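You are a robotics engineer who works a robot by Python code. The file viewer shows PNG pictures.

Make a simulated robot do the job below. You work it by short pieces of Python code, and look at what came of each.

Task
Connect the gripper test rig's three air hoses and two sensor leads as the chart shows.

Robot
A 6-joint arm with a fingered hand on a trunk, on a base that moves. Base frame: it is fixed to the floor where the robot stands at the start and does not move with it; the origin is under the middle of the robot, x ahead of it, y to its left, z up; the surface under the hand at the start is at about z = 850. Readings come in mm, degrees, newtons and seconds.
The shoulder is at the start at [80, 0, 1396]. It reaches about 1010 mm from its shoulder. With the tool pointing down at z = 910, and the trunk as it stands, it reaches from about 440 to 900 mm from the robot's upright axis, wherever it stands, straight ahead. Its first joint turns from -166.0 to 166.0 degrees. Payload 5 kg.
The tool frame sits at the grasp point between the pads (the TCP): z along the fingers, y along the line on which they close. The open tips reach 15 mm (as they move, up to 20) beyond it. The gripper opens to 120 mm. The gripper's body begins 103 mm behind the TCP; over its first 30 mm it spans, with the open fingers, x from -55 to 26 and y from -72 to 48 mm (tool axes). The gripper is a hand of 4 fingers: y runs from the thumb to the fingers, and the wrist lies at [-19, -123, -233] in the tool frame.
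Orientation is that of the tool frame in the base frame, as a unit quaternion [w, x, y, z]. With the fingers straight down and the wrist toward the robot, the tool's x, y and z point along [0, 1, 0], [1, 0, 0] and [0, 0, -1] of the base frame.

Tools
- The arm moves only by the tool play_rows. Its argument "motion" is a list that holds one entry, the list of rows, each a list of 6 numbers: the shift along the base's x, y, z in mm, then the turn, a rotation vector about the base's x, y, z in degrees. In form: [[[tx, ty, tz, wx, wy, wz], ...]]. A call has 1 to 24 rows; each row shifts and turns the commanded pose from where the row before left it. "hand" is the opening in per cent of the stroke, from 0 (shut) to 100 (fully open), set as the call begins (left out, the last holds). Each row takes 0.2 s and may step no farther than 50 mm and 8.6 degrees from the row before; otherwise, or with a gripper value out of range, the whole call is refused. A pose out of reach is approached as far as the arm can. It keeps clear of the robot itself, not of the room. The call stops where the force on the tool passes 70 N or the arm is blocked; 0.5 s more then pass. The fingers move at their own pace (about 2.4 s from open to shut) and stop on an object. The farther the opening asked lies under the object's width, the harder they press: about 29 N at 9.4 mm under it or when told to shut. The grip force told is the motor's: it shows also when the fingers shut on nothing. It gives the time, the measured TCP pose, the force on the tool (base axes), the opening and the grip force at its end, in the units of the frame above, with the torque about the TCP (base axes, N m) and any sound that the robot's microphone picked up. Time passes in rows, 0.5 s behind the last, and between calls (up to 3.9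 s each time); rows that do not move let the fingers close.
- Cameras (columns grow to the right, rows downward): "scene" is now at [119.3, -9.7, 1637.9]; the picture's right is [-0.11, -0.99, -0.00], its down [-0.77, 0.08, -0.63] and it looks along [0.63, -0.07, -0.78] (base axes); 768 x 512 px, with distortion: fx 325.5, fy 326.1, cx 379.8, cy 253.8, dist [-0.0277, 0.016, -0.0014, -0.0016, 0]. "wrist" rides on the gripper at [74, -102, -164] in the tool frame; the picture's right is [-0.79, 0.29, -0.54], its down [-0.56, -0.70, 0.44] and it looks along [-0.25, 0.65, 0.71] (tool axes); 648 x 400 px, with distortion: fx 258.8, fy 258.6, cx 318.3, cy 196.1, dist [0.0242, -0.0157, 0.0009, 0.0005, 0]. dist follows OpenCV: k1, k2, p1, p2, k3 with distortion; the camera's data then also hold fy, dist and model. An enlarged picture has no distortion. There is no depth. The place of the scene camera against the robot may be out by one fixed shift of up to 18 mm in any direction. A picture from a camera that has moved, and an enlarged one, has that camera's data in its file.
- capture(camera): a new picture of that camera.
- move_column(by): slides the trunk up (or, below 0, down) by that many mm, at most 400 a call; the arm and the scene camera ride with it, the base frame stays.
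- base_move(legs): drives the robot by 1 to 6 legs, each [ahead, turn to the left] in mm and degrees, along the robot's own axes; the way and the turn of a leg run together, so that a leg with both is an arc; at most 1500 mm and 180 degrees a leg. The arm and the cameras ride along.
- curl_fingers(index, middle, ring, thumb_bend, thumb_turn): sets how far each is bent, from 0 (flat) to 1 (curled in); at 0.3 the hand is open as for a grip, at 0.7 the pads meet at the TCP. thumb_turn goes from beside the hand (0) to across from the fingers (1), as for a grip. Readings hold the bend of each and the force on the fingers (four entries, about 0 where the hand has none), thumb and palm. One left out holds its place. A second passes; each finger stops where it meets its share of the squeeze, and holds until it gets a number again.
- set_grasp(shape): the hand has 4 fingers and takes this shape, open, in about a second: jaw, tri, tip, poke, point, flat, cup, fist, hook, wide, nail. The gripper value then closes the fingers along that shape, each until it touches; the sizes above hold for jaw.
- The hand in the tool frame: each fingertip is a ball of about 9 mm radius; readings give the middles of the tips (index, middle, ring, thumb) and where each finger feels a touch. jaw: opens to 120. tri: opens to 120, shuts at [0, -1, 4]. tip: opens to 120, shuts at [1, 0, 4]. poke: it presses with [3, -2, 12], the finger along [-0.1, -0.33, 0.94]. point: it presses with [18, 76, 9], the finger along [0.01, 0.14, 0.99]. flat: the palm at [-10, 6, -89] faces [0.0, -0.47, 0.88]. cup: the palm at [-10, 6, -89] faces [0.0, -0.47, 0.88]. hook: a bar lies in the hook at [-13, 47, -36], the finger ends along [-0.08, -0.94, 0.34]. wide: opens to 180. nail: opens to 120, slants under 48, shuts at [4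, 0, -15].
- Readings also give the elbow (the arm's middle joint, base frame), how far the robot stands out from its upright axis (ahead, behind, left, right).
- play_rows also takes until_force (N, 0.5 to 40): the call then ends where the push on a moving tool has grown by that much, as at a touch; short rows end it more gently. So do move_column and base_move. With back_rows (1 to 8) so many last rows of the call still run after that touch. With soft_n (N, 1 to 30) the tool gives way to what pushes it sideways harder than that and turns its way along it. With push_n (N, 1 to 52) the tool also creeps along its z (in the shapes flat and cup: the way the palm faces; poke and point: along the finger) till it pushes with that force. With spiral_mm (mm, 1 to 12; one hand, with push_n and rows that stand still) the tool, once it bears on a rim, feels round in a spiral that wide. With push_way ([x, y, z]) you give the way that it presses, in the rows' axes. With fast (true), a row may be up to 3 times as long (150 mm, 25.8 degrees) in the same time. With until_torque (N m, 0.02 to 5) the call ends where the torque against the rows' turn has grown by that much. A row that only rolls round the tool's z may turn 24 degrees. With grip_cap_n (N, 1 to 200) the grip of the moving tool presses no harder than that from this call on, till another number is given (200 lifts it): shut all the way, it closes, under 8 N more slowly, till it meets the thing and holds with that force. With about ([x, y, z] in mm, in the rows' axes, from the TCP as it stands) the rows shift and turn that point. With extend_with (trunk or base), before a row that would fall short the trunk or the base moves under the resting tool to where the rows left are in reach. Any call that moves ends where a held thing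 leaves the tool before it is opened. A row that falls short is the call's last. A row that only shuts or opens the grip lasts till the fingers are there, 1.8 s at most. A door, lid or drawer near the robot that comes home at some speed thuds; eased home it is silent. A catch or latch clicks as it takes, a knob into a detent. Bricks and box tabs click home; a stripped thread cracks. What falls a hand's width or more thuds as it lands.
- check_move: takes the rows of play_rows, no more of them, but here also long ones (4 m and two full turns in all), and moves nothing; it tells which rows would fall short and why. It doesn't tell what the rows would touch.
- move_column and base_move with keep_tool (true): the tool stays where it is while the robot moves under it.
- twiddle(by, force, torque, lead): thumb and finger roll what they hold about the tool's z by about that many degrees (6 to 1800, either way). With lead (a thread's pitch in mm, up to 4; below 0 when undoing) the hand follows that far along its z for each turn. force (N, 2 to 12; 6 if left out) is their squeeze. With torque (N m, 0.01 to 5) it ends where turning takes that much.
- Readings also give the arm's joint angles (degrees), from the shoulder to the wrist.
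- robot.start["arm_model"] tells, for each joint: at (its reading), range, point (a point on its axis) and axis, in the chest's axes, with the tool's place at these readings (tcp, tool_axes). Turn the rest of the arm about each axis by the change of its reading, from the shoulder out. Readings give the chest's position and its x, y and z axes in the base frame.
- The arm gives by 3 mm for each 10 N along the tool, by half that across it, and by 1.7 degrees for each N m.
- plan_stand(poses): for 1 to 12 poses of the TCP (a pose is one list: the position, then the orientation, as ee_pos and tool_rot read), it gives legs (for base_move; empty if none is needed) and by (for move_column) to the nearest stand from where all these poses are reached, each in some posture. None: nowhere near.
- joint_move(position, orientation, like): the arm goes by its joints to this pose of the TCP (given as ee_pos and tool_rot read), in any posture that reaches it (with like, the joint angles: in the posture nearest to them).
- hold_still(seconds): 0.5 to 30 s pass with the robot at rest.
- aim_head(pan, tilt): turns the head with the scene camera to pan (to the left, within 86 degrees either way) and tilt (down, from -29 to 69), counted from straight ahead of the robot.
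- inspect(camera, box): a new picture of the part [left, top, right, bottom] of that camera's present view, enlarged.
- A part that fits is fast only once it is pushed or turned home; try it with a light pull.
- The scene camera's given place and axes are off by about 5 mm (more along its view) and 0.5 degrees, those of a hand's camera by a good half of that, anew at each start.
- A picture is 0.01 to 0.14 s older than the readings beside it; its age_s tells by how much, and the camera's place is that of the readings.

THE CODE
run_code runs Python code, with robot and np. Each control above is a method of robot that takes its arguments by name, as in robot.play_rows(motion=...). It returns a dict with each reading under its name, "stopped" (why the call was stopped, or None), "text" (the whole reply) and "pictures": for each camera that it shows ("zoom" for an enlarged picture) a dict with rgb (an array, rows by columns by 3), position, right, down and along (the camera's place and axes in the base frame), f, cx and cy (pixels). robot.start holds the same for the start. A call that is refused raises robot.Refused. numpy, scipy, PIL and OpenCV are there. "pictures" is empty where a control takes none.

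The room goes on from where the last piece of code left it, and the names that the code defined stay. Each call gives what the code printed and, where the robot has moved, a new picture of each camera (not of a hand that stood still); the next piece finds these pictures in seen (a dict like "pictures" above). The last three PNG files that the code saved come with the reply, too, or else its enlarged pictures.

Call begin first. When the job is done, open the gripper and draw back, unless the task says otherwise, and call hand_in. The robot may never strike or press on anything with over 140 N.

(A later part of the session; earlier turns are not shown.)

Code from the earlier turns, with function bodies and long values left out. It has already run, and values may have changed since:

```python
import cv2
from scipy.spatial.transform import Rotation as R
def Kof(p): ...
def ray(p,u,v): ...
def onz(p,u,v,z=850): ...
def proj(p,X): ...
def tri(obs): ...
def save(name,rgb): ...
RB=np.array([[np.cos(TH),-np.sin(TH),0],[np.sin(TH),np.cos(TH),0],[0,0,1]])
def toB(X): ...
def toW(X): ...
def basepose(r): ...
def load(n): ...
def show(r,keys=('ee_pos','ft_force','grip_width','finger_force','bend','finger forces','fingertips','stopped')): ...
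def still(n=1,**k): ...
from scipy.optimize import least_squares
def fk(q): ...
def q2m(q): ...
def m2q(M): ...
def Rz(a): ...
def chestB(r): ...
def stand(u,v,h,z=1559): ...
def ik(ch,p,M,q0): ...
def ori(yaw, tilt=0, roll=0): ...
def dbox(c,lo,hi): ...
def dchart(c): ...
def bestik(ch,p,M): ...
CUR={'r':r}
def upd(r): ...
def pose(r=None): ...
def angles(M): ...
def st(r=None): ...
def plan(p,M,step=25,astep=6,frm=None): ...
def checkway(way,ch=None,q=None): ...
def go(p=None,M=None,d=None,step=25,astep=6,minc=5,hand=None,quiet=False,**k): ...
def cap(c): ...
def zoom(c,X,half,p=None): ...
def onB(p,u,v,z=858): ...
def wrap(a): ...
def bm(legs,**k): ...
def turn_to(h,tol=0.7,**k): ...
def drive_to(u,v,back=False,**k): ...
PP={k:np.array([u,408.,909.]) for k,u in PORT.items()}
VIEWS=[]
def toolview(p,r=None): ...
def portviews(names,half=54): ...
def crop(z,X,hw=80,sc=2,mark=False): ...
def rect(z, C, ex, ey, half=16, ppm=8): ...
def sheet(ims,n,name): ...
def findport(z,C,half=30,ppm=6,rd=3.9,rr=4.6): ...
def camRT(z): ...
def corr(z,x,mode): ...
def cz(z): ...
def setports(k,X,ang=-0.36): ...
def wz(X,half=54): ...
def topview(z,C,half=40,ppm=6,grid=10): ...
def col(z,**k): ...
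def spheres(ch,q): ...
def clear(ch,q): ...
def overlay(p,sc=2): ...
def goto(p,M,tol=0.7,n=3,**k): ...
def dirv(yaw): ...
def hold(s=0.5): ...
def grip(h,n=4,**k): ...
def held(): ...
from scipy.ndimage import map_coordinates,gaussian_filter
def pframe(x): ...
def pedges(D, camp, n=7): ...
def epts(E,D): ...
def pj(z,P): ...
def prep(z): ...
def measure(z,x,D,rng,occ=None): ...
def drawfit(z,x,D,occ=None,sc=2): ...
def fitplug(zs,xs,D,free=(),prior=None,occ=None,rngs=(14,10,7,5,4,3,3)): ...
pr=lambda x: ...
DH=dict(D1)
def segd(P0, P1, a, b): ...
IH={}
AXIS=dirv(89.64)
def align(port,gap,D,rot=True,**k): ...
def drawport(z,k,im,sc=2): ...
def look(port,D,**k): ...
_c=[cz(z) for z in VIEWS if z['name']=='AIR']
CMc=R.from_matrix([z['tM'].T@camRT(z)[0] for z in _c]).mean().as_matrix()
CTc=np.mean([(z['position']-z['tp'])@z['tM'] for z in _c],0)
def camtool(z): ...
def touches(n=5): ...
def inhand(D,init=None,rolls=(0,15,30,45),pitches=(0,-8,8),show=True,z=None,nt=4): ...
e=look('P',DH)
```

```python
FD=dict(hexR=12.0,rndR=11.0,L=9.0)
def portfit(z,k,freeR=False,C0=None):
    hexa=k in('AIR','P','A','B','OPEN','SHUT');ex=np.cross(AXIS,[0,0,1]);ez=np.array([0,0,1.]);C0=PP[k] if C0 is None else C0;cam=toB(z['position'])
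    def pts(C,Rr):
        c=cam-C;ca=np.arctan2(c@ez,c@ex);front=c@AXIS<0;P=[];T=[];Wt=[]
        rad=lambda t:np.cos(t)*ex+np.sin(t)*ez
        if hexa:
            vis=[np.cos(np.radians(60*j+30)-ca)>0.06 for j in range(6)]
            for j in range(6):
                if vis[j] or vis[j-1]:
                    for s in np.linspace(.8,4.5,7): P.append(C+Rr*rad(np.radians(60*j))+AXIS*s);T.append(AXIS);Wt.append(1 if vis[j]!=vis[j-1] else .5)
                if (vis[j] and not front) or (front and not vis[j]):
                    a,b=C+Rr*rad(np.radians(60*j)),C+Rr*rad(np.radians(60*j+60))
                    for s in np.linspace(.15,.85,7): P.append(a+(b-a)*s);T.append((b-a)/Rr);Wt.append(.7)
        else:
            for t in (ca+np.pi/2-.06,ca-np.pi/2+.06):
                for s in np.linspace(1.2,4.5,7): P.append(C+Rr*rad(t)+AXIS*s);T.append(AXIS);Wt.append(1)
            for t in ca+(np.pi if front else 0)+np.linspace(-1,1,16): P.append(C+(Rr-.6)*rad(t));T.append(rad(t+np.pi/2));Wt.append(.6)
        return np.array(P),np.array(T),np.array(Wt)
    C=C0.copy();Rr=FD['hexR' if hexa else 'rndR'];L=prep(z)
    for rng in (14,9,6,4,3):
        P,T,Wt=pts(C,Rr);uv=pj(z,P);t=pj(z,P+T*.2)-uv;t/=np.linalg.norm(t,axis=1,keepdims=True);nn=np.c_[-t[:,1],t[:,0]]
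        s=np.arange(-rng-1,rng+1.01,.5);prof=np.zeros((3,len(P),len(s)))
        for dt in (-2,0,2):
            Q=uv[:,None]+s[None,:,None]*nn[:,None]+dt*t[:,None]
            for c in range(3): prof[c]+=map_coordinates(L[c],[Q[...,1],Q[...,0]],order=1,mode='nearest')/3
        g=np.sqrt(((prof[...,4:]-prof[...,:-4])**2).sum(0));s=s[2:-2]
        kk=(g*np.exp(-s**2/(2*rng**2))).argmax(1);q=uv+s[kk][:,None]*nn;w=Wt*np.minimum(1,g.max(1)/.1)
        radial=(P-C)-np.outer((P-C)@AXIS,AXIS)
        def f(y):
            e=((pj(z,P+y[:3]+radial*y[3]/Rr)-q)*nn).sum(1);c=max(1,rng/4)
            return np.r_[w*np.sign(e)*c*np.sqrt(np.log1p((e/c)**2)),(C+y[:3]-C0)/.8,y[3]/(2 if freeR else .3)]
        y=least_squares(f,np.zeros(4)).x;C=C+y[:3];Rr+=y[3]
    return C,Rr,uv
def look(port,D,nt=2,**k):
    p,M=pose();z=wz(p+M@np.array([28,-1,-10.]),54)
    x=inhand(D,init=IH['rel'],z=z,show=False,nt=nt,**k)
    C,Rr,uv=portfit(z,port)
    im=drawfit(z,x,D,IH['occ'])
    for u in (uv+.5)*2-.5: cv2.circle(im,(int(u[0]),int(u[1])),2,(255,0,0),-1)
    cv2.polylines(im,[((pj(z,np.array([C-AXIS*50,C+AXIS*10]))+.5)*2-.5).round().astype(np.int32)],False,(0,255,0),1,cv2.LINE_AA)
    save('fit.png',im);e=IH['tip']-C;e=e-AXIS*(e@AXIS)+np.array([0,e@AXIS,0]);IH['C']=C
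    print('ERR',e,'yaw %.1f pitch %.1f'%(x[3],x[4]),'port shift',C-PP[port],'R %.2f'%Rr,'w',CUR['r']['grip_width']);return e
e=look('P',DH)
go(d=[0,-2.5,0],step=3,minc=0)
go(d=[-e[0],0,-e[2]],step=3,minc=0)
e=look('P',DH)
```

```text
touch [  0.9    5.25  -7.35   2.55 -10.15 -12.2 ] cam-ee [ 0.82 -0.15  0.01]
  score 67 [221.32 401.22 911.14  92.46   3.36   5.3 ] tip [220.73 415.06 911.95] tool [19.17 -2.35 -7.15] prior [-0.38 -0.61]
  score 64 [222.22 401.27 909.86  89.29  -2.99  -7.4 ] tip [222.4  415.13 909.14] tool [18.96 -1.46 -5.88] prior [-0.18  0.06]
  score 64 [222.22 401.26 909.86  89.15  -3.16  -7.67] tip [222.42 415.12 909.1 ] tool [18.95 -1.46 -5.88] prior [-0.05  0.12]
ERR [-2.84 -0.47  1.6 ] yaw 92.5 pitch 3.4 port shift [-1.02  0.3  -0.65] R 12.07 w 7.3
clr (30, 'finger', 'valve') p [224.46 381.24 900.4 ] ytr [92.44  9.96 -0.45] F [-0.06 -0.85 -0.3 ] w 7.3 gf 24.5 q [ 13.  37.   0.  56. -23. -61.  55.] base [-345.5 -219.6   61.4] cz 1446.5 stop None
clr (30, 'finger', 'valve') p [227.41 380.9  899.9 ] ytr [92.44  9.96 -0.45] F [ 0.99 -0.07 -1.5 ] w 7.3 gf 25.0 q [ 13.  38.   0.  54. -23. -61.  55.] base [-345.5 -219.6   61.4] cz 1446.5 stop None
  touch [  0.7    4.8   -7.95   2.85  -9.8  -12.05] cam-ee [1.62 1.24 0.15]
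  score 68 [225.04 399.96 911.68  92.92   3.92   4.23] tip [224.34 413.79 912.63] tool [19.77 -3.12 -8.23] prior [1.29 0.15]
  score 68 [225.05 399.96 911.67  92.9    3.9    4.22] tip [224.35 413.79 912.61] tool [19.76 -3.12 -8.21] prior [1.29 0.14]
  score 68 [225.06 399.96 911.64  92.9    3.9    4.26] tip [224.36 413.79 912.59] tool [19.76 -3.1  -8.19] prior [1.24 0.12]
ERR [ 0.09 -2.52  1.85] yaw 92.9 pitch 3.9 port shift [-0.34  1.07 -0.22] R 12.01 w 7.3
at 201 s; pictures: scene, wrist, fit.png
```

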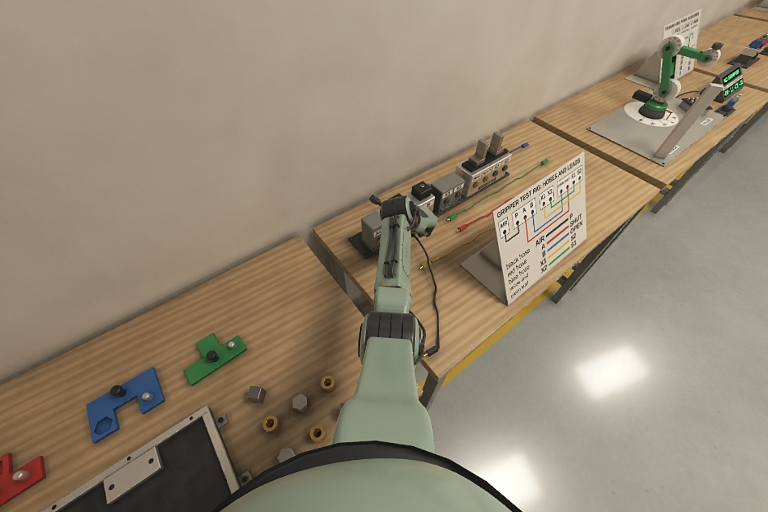

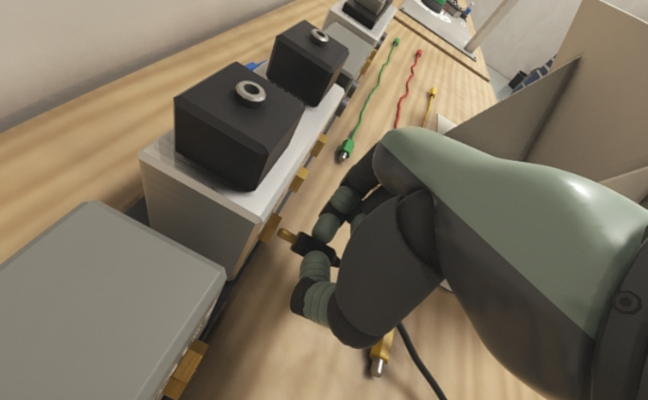

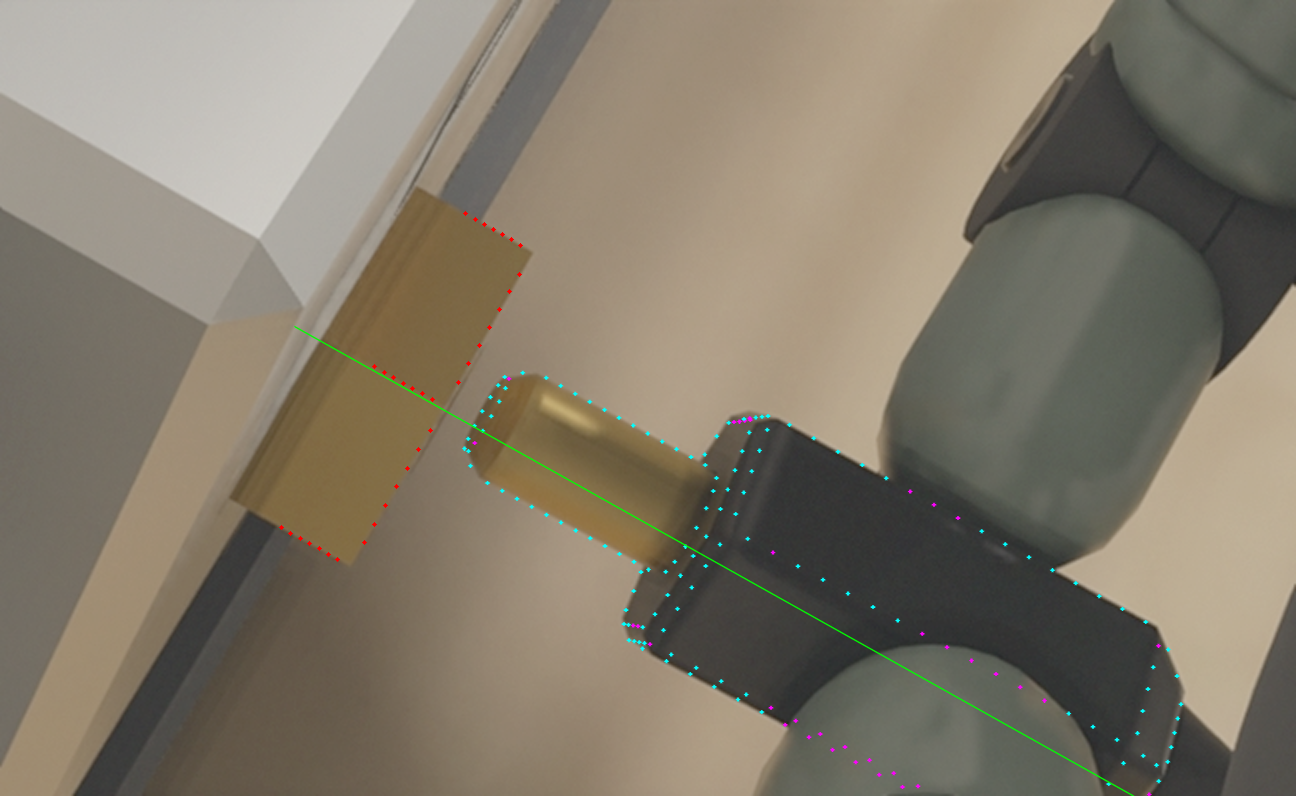

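```python
go(d=[-0.3,0,-0.9],step=3,minc=0)
r=go(d=AXIS*10,step=1,minc=0,until_force=4)
e=look('P',DH)
```

```text
clr (30, 'finger', 'valve') p [227.88 380.51 898.2 ] ytr [92.44  9.96 -0.45] F [ 0.65  0.17 -0.1 ] w 7.3 gf 24.8 q [ 13.  38.   0.  55. -23. -61.  55.] base [-345.5 -219.6   61.4] cz 1446.5 stop None
clr (21, 'finger', 'valve') p [228.2 388.5 897.1] ytr [92.44  9.96 -0.45] F [ 1.28 -1.01 -0.4 ] w 7.3 gf 25.1 q [ 12.  39.   0.  52. -24. -60.  56.] base [-345.5 -219.6   61.4] cz 1446.5 stop stopped in row 10: the force on the tool changed by as much as was asked; the commanded pose now lies on the row's line, as far along as the tool got
  touch [  0.9    5.25  -8.95   2.05 -10.45 -11.9 ] cam-ee [ 1.92 -0.49  1.01]
  score 58 [225.4  406.4  909.61  92.38   3.3    4.62] tip [224.82 420.25 910.41] tool [19.54 -2.89 -7.81] prior [ 0.7  -0.46]
  score 58 [225.46 406.39 909.52  92.39   3.38   4.71] tip [224.88 420.24 910.34] tool [19.52 -2.83 -7.72] prior [ 0.52 -0.58]
  score 56 [225.1  407.28 910.41  92.03   1.41  -5.32] tip [224.61 421.15 910.75] tool [20.56 -3.15 -8.44] prior [1.75 0.9 ]
ERR [ 0.28  3.87 -0.47] yaw 92.4 pitch 3.3 port shift [-0.08  1.14 -0.11] R 12.08 w 7.2
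at 205 s; pictures: scene, wrist, fit.png
```

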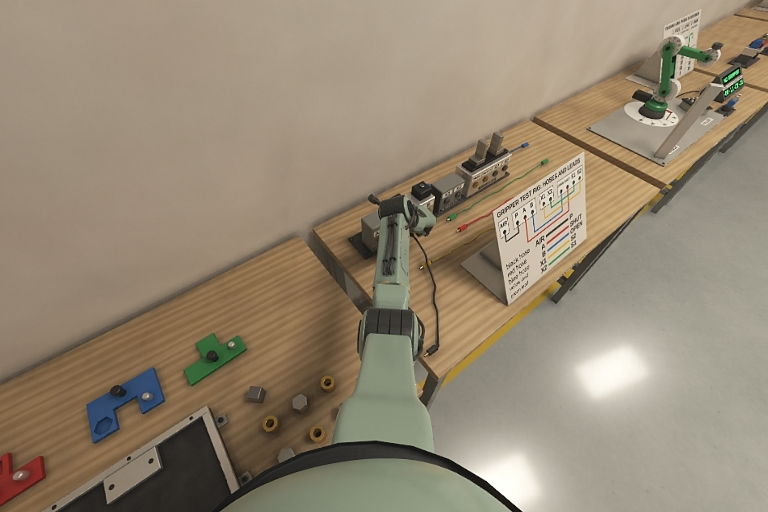

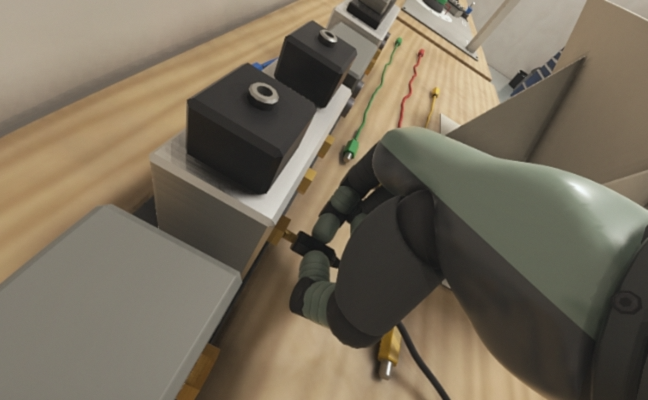

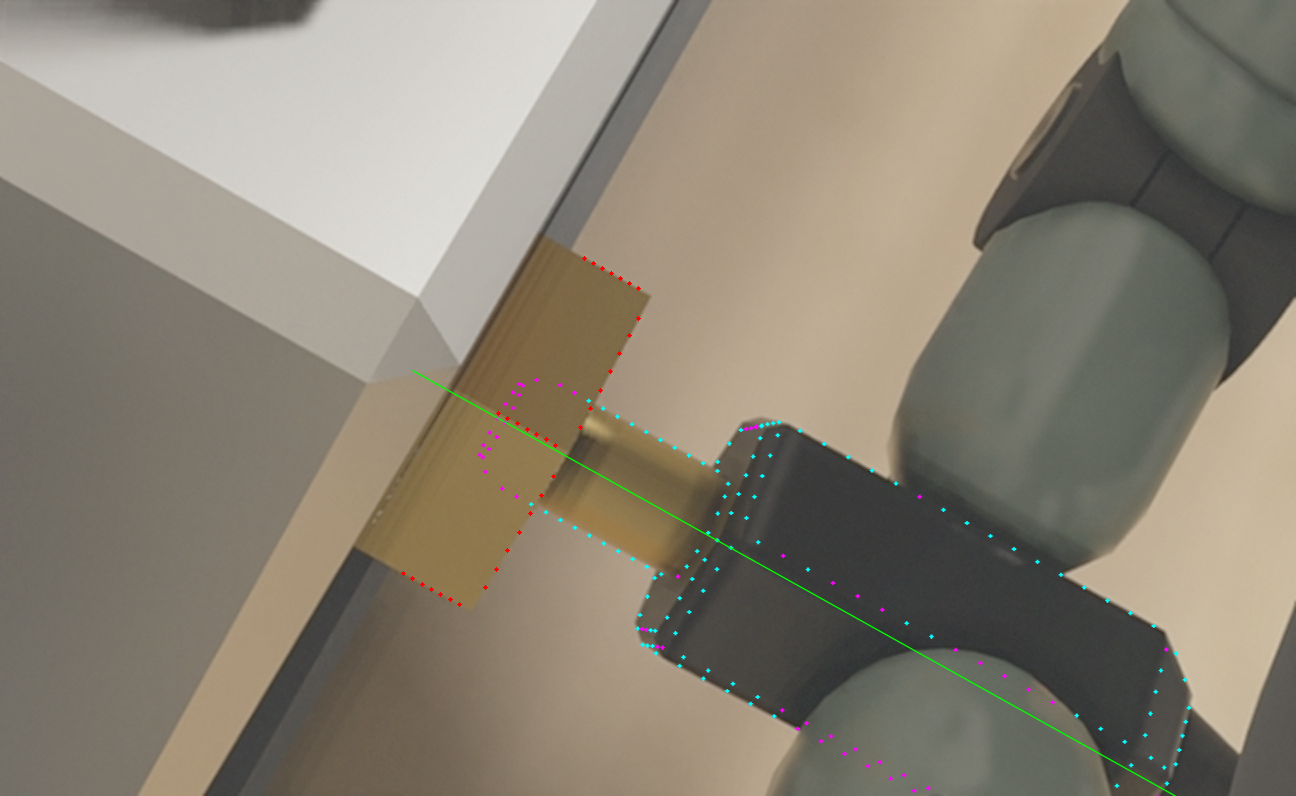

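```python
def extra(r):
    t=[l for l in r['text'].split('\n') if not any(l.startswith(k) for k in ['time_s','ee_pos','tool_rot','ft_force','grip_width','finger_force','shape','bend','fingertips','joint','elbow','trunk','robot x','stands','chest','head','stops so far'])]
    print('   ',t)
r=go(d=AXIS*13,step=1,minc=-5,until_force=12);extra(r)
e=look('P',DH)
```

```text
clr (9, 'finger', 'valve') p [228.89 394.69 899.8 ] ytr [92.44 10.12 -0.4 ] F [ 0.53 -6.98  2.  ] w 7.2 gf 25.4 q [ 12.  40.   0.  50. -24. -59.  57.] base [-345.5 -219.5   61.4] cz 1448.1 stop stopped in row 13: the force on the tool changed by as much as was asked; the commanded pose now lies on the row's line, as far along as the tool got
    ['wrist_torque: [0.06, -0.05, -0.03]', 'finger forces: [26.2, 0.0, 0.1, 0.0, 25.2, 0.0]', 'touch: [[1.0, 4.4, -9.7], -, -, [-1.0, -10.3, -10.7]]', "stopped in row 13: the force on the tool changed by as much as was asked; the commanded pose now lies on the row's line, as far along as the tool got"]
  touch [  1.6    5.1   -8.95   0.25  -9.85 -11.35] cam-ee [ 0.38  0.88 -1.29]
  score 38 [225.07 411.19 907.67  93.24   2.4   -6.58] tip [224.28 425.03 908.25] tool [18.45 -2.96 -6.62] prior [ 0.88 -1.12]
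  score 36 [225.27 411.21 907.31  92.52   1.27  -6.9 ] tip [224.66 425.08 907.62] tool [18.4  -2.76 -6.27] prior [ 0.94 -1.13]
  score 36 [225.24 411.21 907.38  92.64   1.5   -6.87] tip [224.6  425.07 907.74] tool [18.42 -2.79 -6.34] prior [ 0.94 -1.13]
ERR [ 0.9   9.11 -1.92] yaw 93.2 pitch 2.4 port shift [-1.27  0.69 -0.83] R 11.98 w 7.2
at 209 s; pictures: scene, wrist, fit.png
```

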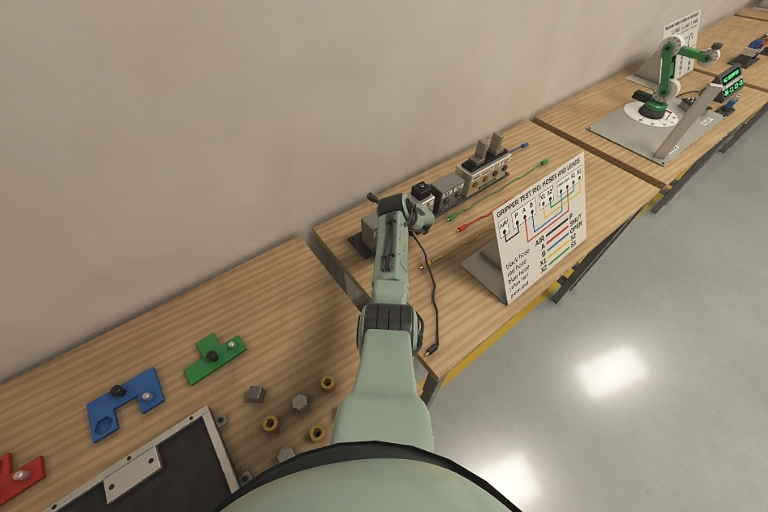

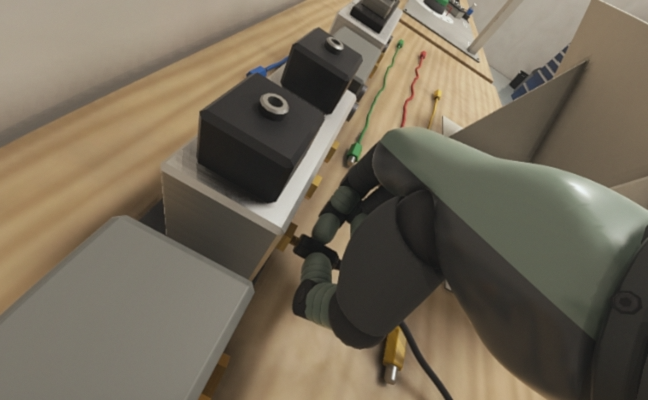

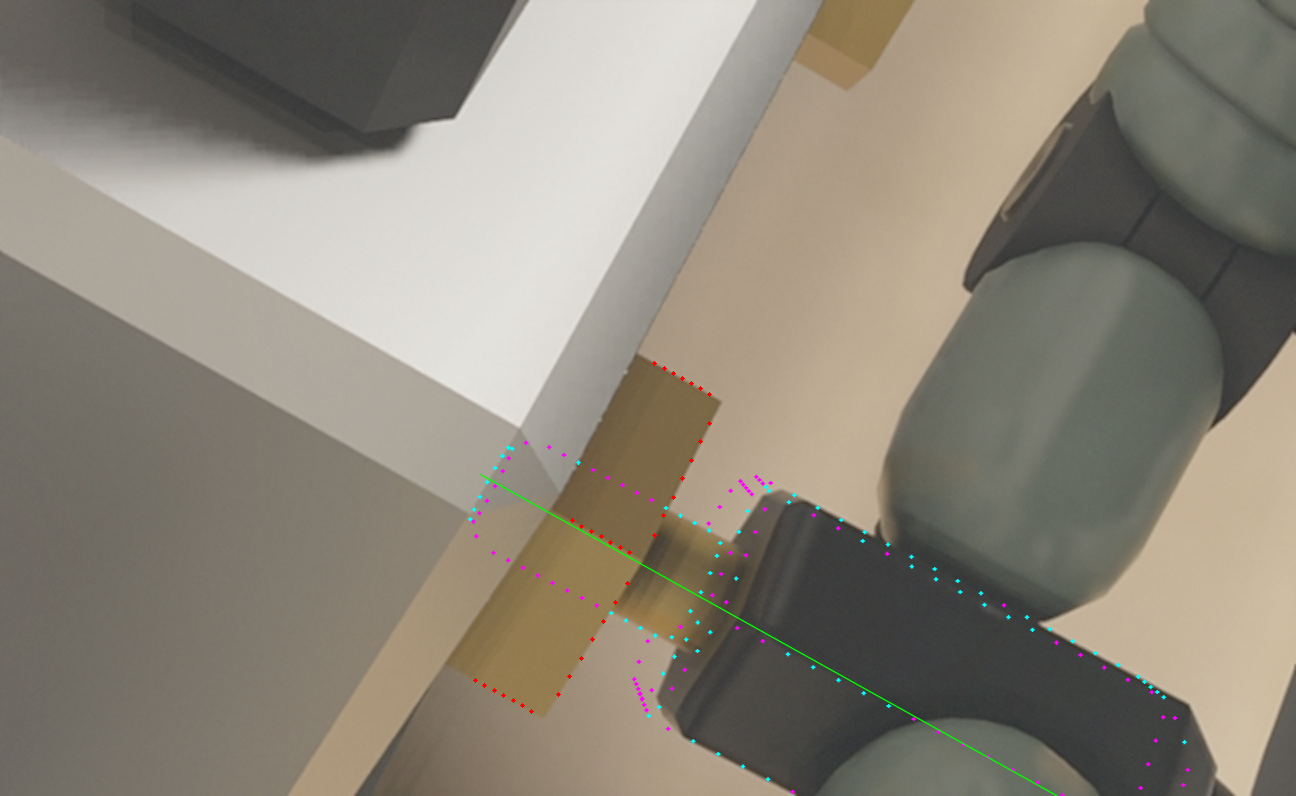

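```python
def peek(X=None,half=54,name='a.png'):
    z=wz(held() if X is None else X,half);save(name,cv2.resize((255*(z['rgb']/255.)**.6).astype(np.uint8),None,fx=1.5,fy=1.5,interpolation=cv2.INTER_CUBIC));return z
r=go(d=AXIS*14,step=1,minc=-10,until_force=15);extra(r)
z=peek()
```

```text
clr (3, 'finger', 'valve') p [228.83 399.02 900.3 ] ytr [92.47 10.27 -0.09] F [-0.82 -6.96  2.3 ] w 6.9 gf 24.9 q [ 12.  41.   0.  48. -24. -58.  57.] base [-345.4 -219.4   61.4] cz 1448.1 stop stopped in row 14: the force on the tool changed by as much as was asked; the commanded pose now lies on the row's line, as far along as the tool got
    ['wrist_torque: [0.1, -0.09, -0.03]', 'finger forces: [24.1, 0.1, 0.0, 0.1, 25.6, 0.1]', 'touch: [[1.9, 5.6, -9.4], -, -, [-2.1, -9.9, -9.8]]', "stopped in row 14: the force on the tool changed by as much as was asked; the commanded pose now lies on the row's line, as far along as the tool got"]
at 213 s; pictures: scene, wrist, a.png
```

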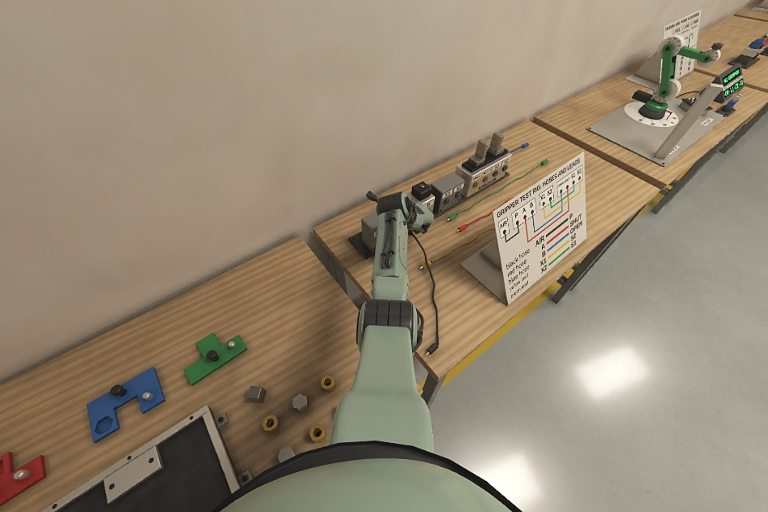

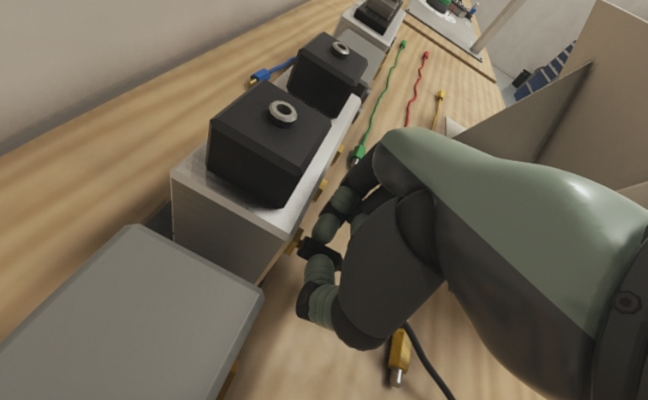

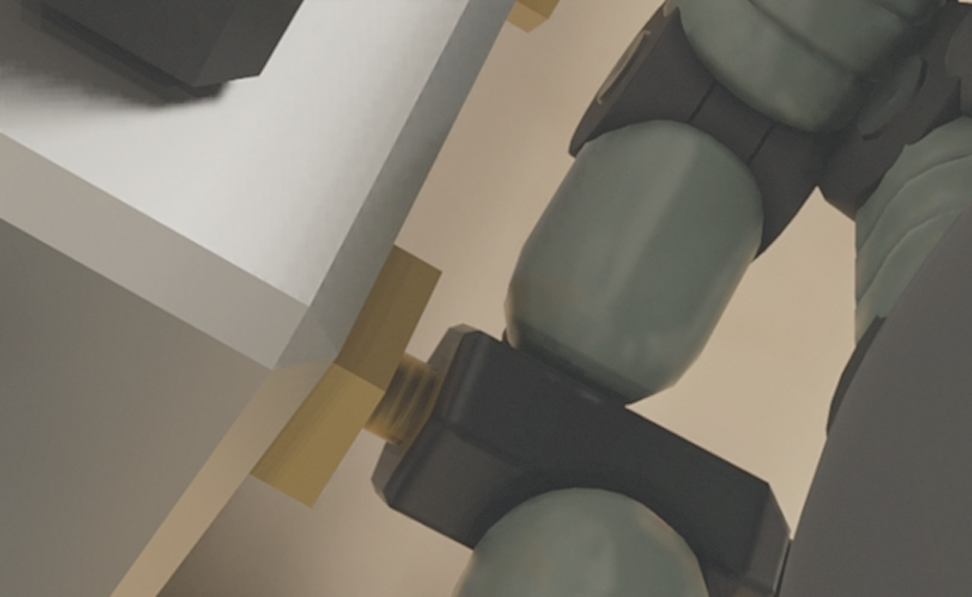

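```python
go(d=-AXIS*2,step=1,minc=-10)
r=grip(25,6);extra(r);st()
z=peek()
```

```text
clr (12, 'finger', 'valve') p [228.81 398.73 900.7 ] ytr [92.47 10.16 -0.04] F [-1.71 -3.36  2.3 ] w 6.8 gf 24.7 q [ 12.  41.   0.  49. -24. -59.  57.] base [-345.5 -219.6   61.4] cz 1448.5 stop None
w 30.1 gf 0.1 ff [0.1, 0.0, 0.1, 0.0, 0.0, 0.0] tips [[3.3, 24.7, -14.5], [-11.5, -5.2, -55.9], [3.9, -24.4, -17.1]] F [ 0.79  0.16 -0.4 ] None
    ['mean force: [-0.15, 0.02, 0.15]', 'wrist_torque: [0.01, 0.01, 0.02]', 'finger forces: [0.1, 0.0, 0.1, 0.0, 0.0, 0.0]']
p [228.69 399.03 899.  ] ytr [92.47 10.01 -0.09] F [ 0.79  0.16 -0.4 ] w 30.1 gf 0.1 q [ 12.  41.   0.  49. -24. -59.  57.] base [-345.5 -219.6   61.4] cz 1447.3 stop None
at 217 s; pictures: scene, wrist, a.png
```

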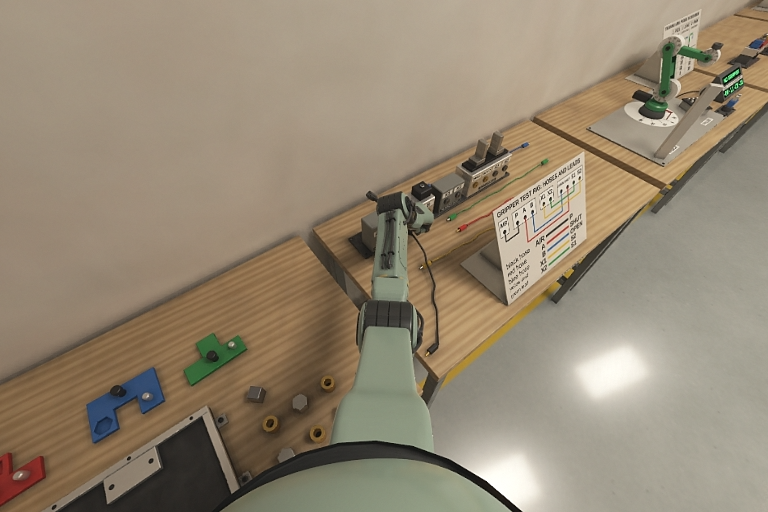

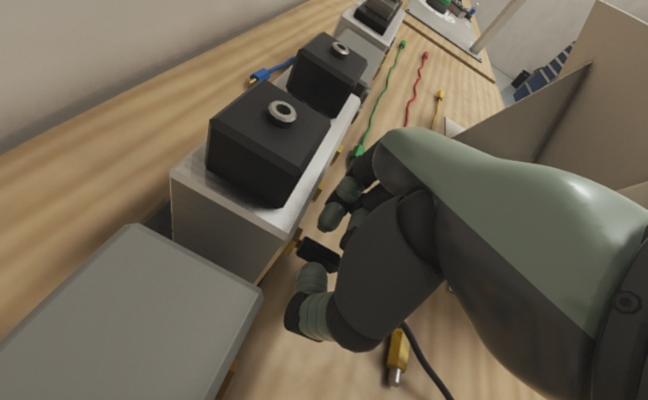

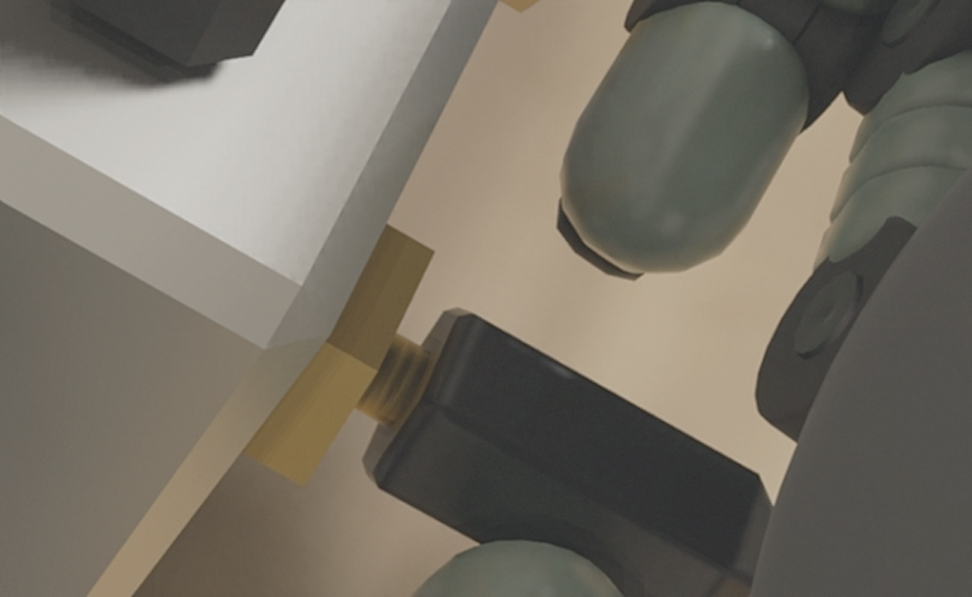

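```python
def togrip(X,M,pt=(3.5,-1.2,-16.5),n=2,**k):
    k.setdefault('minc',-5);k.setdefault('step',6)
    for i in range(n+1):
        p,Mc=camtool(cz(cap('wrist')));err=X-(p+M@np.array(pt))
        if i and np.linalg.norm(err)<1.0: break
        go(d=err,M=M,quiet=True,**k)
    p,Mc=camtool(cz(cap('wrist')));print('pinch err',p+Mc@np.array(pt)-X);st()
PP['P'][1]=416.0
togrip(PP['P']-AXIS*(4.7+19),ori(89.6,8,0))
r=grip(0,7,grip_cap_n=200);extra(r);st()
z=peek()
```

```text
pinch err [-0.   -0.79  0.4 ]
p [226.01 390.7  895.3 ] ytr [89.79  8.04  0.52] F [-0.1  -0.49 -0.1 ] w 30.1 gf 0.2 q [ 12.  42.   0.  48. -26. -61.  60.] base [-345.5 -219.6   61.4] cz 1447.3 stop None
w 10.0 gf 29.0 ff [25.5, 0.0, 0.0, 0.0, 22.3, 0.1] tips [[4.7, 12.1, -15.2], [-11.0, -4.4, -68.8], [3.0, -17.2, -17.2]] F [1.79 0.24 0.  ] None
    ['mean force: [0.2, -0.81, 0.14]', 'wrist_torque: [0.0, 0.04, -0.05]', 'finger forces: [25.5, 0.0, 0.0, 0.0, 22.3, 0.1]', 'touch: [[5.4, 7.6, -14.9], -, -, [3.8, -9.7, -14.1]]']
p [225.46 391.02 894.8 ] ytr [89.39  8.03  0.55] F [1.79 0.24 0.  ] w 10.0 gf 29.0 q [ 12.  42.   0.  47. -26. -61.  60.] base [-345.5 -219.6   61.4] cz 1447.3 stop None
at 221 s; pictures: scene, wrist, a.png
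```

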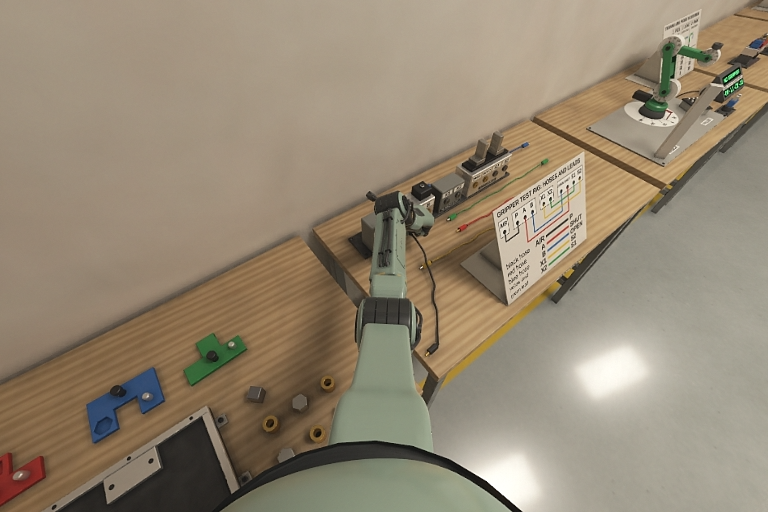

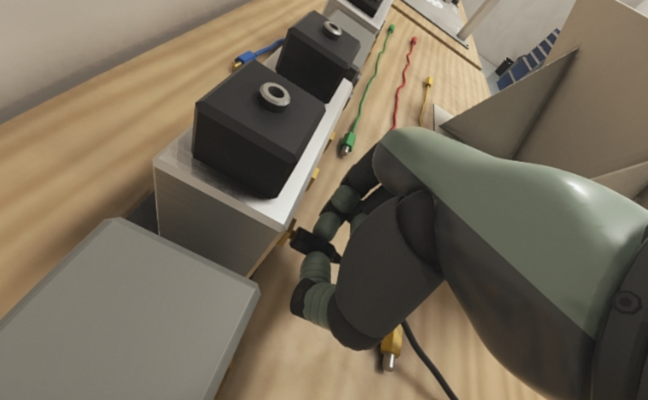

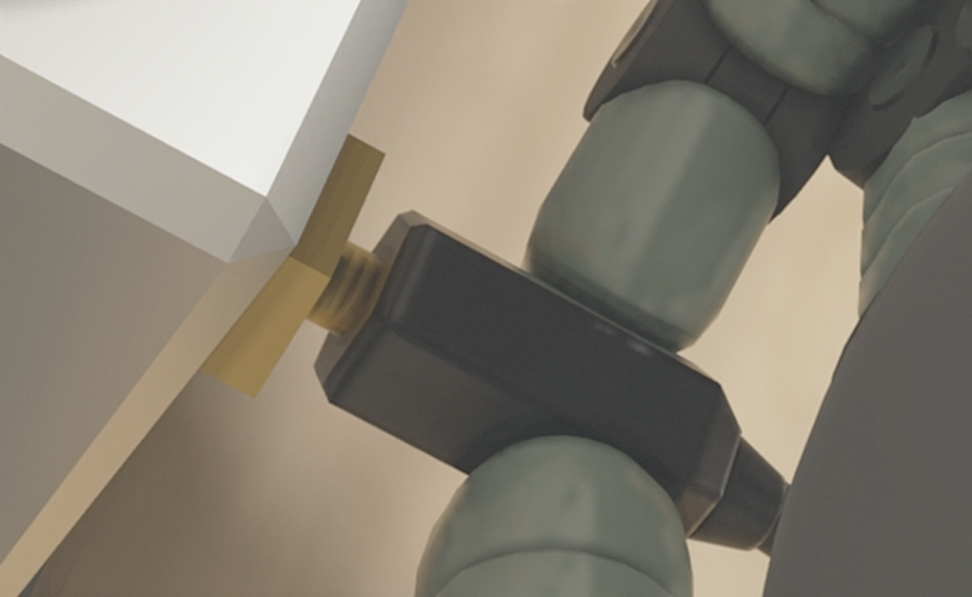

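```python
def rel(d,n=1,**k):
    d=RB@np.array(d,float)/n
    return upd(robot.play_rows(motion=[[[float(d[0]),float(d[1]),float(d[2]),0,0,0]]*n],**k))
def snd(r):
    return [l for l in r['text'].split('\n') if any(w in l.lower() for w in('sound','click','heard','thud','crack','microphone'))]
def pushlog(n,step=2,fmax=30,stop_on_sound=True):
    for i in range(n):
        r=rel(AXIS*step,2);F=np.array(r['ft_force'])@RB;s=snd(r)
        print(i,pose()[0],'F',F,'w',r['grip_width'],'touch',r.get('touch'),s,r['stopped'])
        if r['stopped'] or -F[1]>fmax or (s and stop_on_sound): break
    return r
r=pushlog(10,2,28)
z=peek()
```

```text
0 [225.47 391.16 894.8 ] F [ 1.   -2.05  0.4 ] w 10.0 touch [[4.9, 7.2, -14.9], None, None, [1.9, -10.1, -14.3]] [] None
1 [225.5  391.58 894.7 ] F [ 1.54 -5.56 -0.5 ] w 10.0 touch [[5.4, 7.5, -14.5], None, None, [2.6, -10.4, -15.2]] [] None
2 [226.9  391.35 894.4 ] F [ 2.26 -9.72  0.5 ] w 9.9 touch [[5.1, 6.7, -15.7], None, None, [2.2, -9.5, -15.4]] [] None
3 [227.77 391.57 893.3 ] F [  0.75 -12.24   2.  ] w 10.0 touch [[5.5, 7.3, -14.9], None, None, [1.2, -10.3, -15.6]] [] None
4 [227.78 391.86 893.  ] F [  0.72 -15.85   2.7 ] w 10.2 touch [[5.2, 7.4, -16.0], None, None, [1.6, -9.6, -14.6]] [] None
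5 [227.02 393.18 894.8 ] F [ -1.07 -18.21   1.  ] w 10.1 touch [[4.6, 6.7, -15.9], None, None, [0.5, -10.2, -15.0]] [] None
6 [226.85 394.9  894.4 ] F [ -0.56 -18.03   1.8 ] w 10.1 touch [[5.5, 7.6, -15.4], None, None, [0.1, -9.7, -14.8]] [] None
7 [227.57 397.12 893.8 ] F [  0.02 -17.79   1.9 ] w 10.1 touch [[4.9, 7.4, -16.0], None, None, [-0.3, -10.3, -15.2]] ['heard: snap'] None
at 226 s; pictures: scene, wrist, a.png
```

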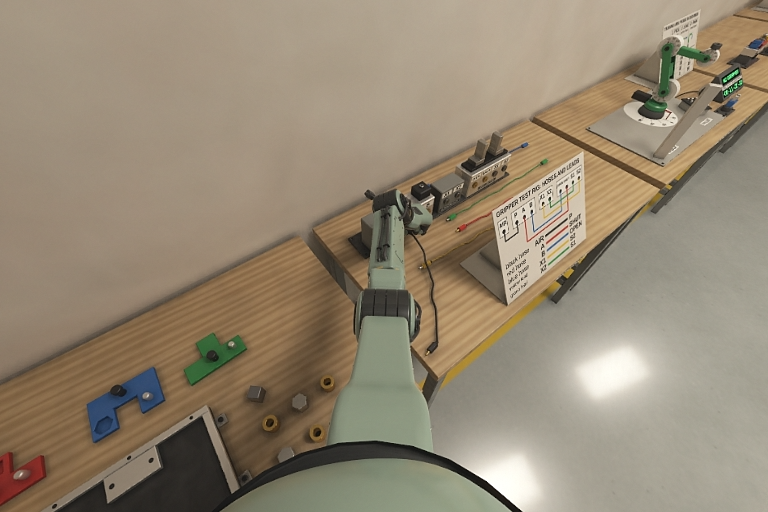

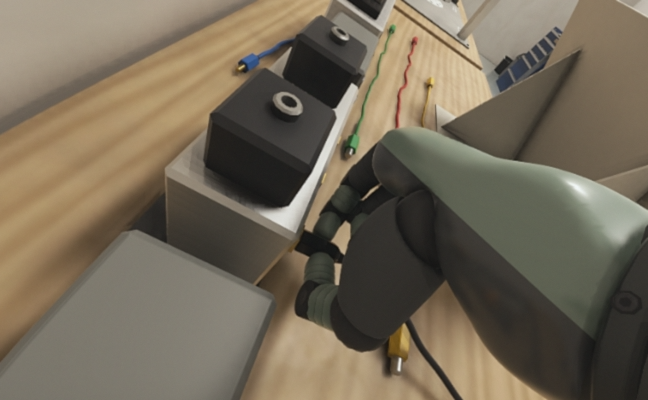

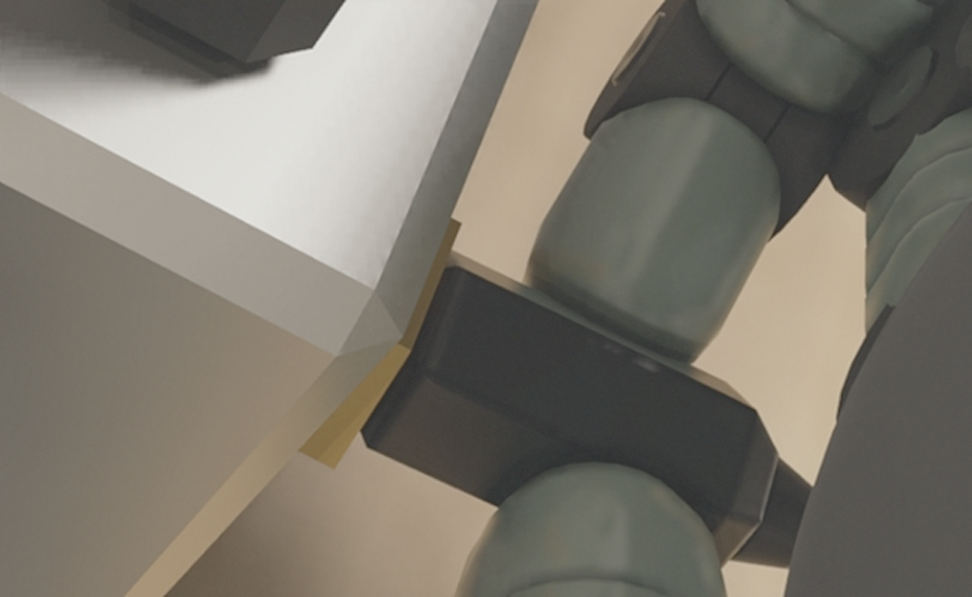

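```python
r=pushlog(1,2,28)
def pulltest(f=5):
    for i in range(16):
        F=np.array(CUR['r']['ft_force'])@RB
        if F[1]>f: break
        r=rel(-AXIS*(3 if F[1]<-8 else 1.5),2);print('  pull',pose()[0],np.array(r['ft_force'])@RB,snd(r),r['stopped'])
    rel(AXIS*2,2)
pulltest(5)
r=grip(28,6)
go(d=[0,-12,35],step=8,minc=-5)
go(d=[0,-40,20],step=15,minc=0)
z=peek(PP['P']-AXIS*12)
```

```text
0 [228.27 399.19 894.  ] F [ -2.99 -20.42   1.8 ] w 10.1 touch [[5.2, 7.0, -16.2], None, None, [0.0, -10.1, -16.3]] [] None
  pull [228.12 399.06 893.8 ] [ -1.61 -14.7    2.5 ] [] None
  pull [227.29 397.28 894.2 ] [  0.86 -11.61   2.  ] [] None
  pull [227.19 396.79 894.3 ] [ 1.98 -5.45  0.1 ] [] None
  pull [227.48 396.91 894.1 ] [ 0.43 -3.08  0.  ] [] None
  pull [227.47 396.77 894.4 ] [ 1.04 -0.28  0.1 ] [] None
  pull [227.11 396.58 894.6 ] [1.87 3.63 0.1 ] [] None
  pull [227.3  396.35 894.5 ] [0.85 5.26 0.2 ] [] None
w 34.2 gf 0.1 ff [0.0, 0.0, 0.1, 0.0, 0.0, 0.1] tips [[4.0, 26.0, -15.4], [-10.3, -4.3, -56.0], [1.8, -26.8, -16.6]] F [-0.02  0.78 -0.5 ] None
clr (18, 'finger', 'valve') p [227.03 383.76 931.1 ] ytr [89.53  8.14  0.5 ] F [-1.34  0.16 -0.3 ] w 34.2 gf 0.1 q [ 12.  40.   0.  57. -24. -68.  56.] base [-345.5 -219.6   61.4] cz 1448.2 stop None
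clr (41, 'finger', 'valve') p [226.99 343.58 951.  ] ytr [89.54  8.04  0.54] F [0.58 0.24 0.1 ] w 34.2 gf 0.0 q [ 14.  35.   0.  69. -22. -74.  50.] base [-345.5 -219.6   61.4] cz 1448.2 stop None
at 237 s; pictures: scene, wrist, a.png
```

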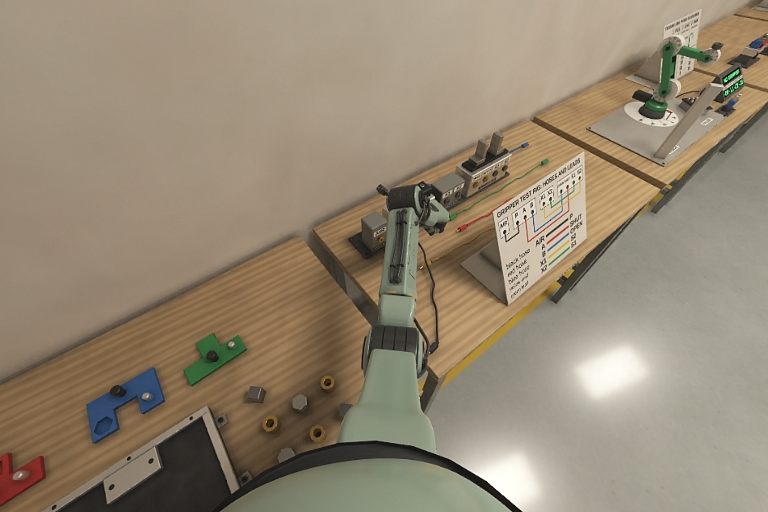

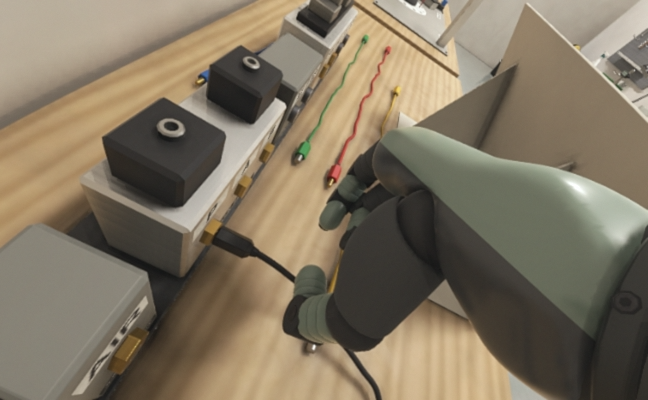

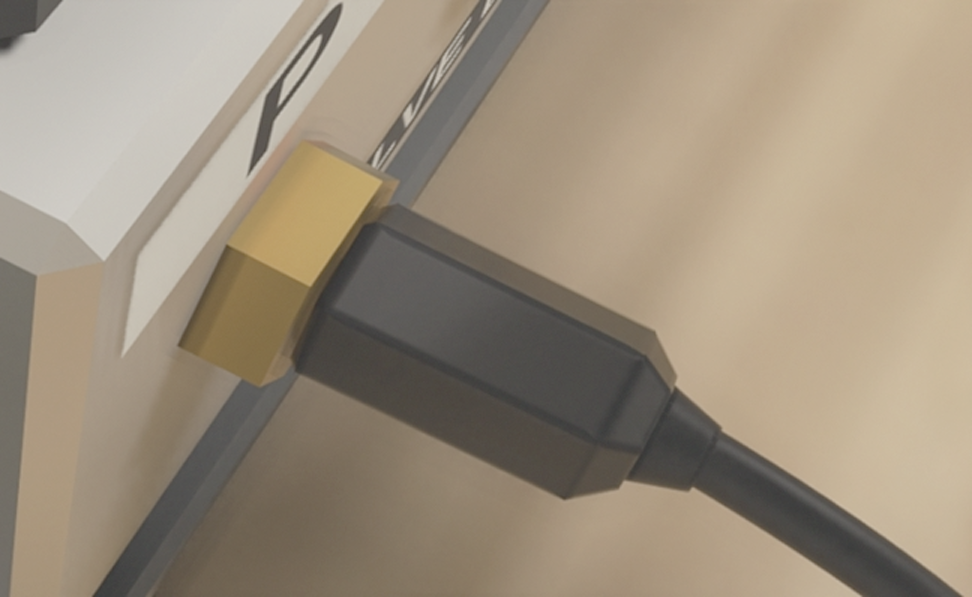

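```python
go(p=[170,260,1000],M=ori(100,5,0))
col(1555,keep_tool=True)
go(p=[60,110,960],M=ori(170,0,0))
hold();N0=np.array([40,70,858.]);za=wz(N0,90)
save('top.png',topview(za,N0,60,5))
```

```text
clr (82, 'palm', 'chart') p [170.21 261.18 997.7 ] ytr [100.07   5.12  -0.26] F [ 0.12 -0.29 -0.2 ] w 34.2 gf 0.1 q [ 18.  22.   0.  99. -16. -87.  31.] base [-345.5 -219.6   61.4] cz 1447.4 stop None
p [170.63 261.15 997.3 ] ytr [100.07   5.08  -0.1 ] F [-0.24 -0.48 -0.4 ] w 34.2 gf 0.1 q [ 18.  18.   0.  87. -17. -71.  36.] base [-345.5 -219.6   61.4] cz 1553.6 stop None
clr (86, 'palm', 'chart') p [ 58.38 110.78 960.7 ] ytr [170.02  -0.05  -0.15] F [-0.56  0.04 -0.3 ] w 34.2 gf 0.0 q [ 41.   1.   0. 103.  32. -84. -57.] base [-345.5 -219.6   61.4] cz 1553.6 stop None
at 244 s; pictures: scene, wrist, top.png
```

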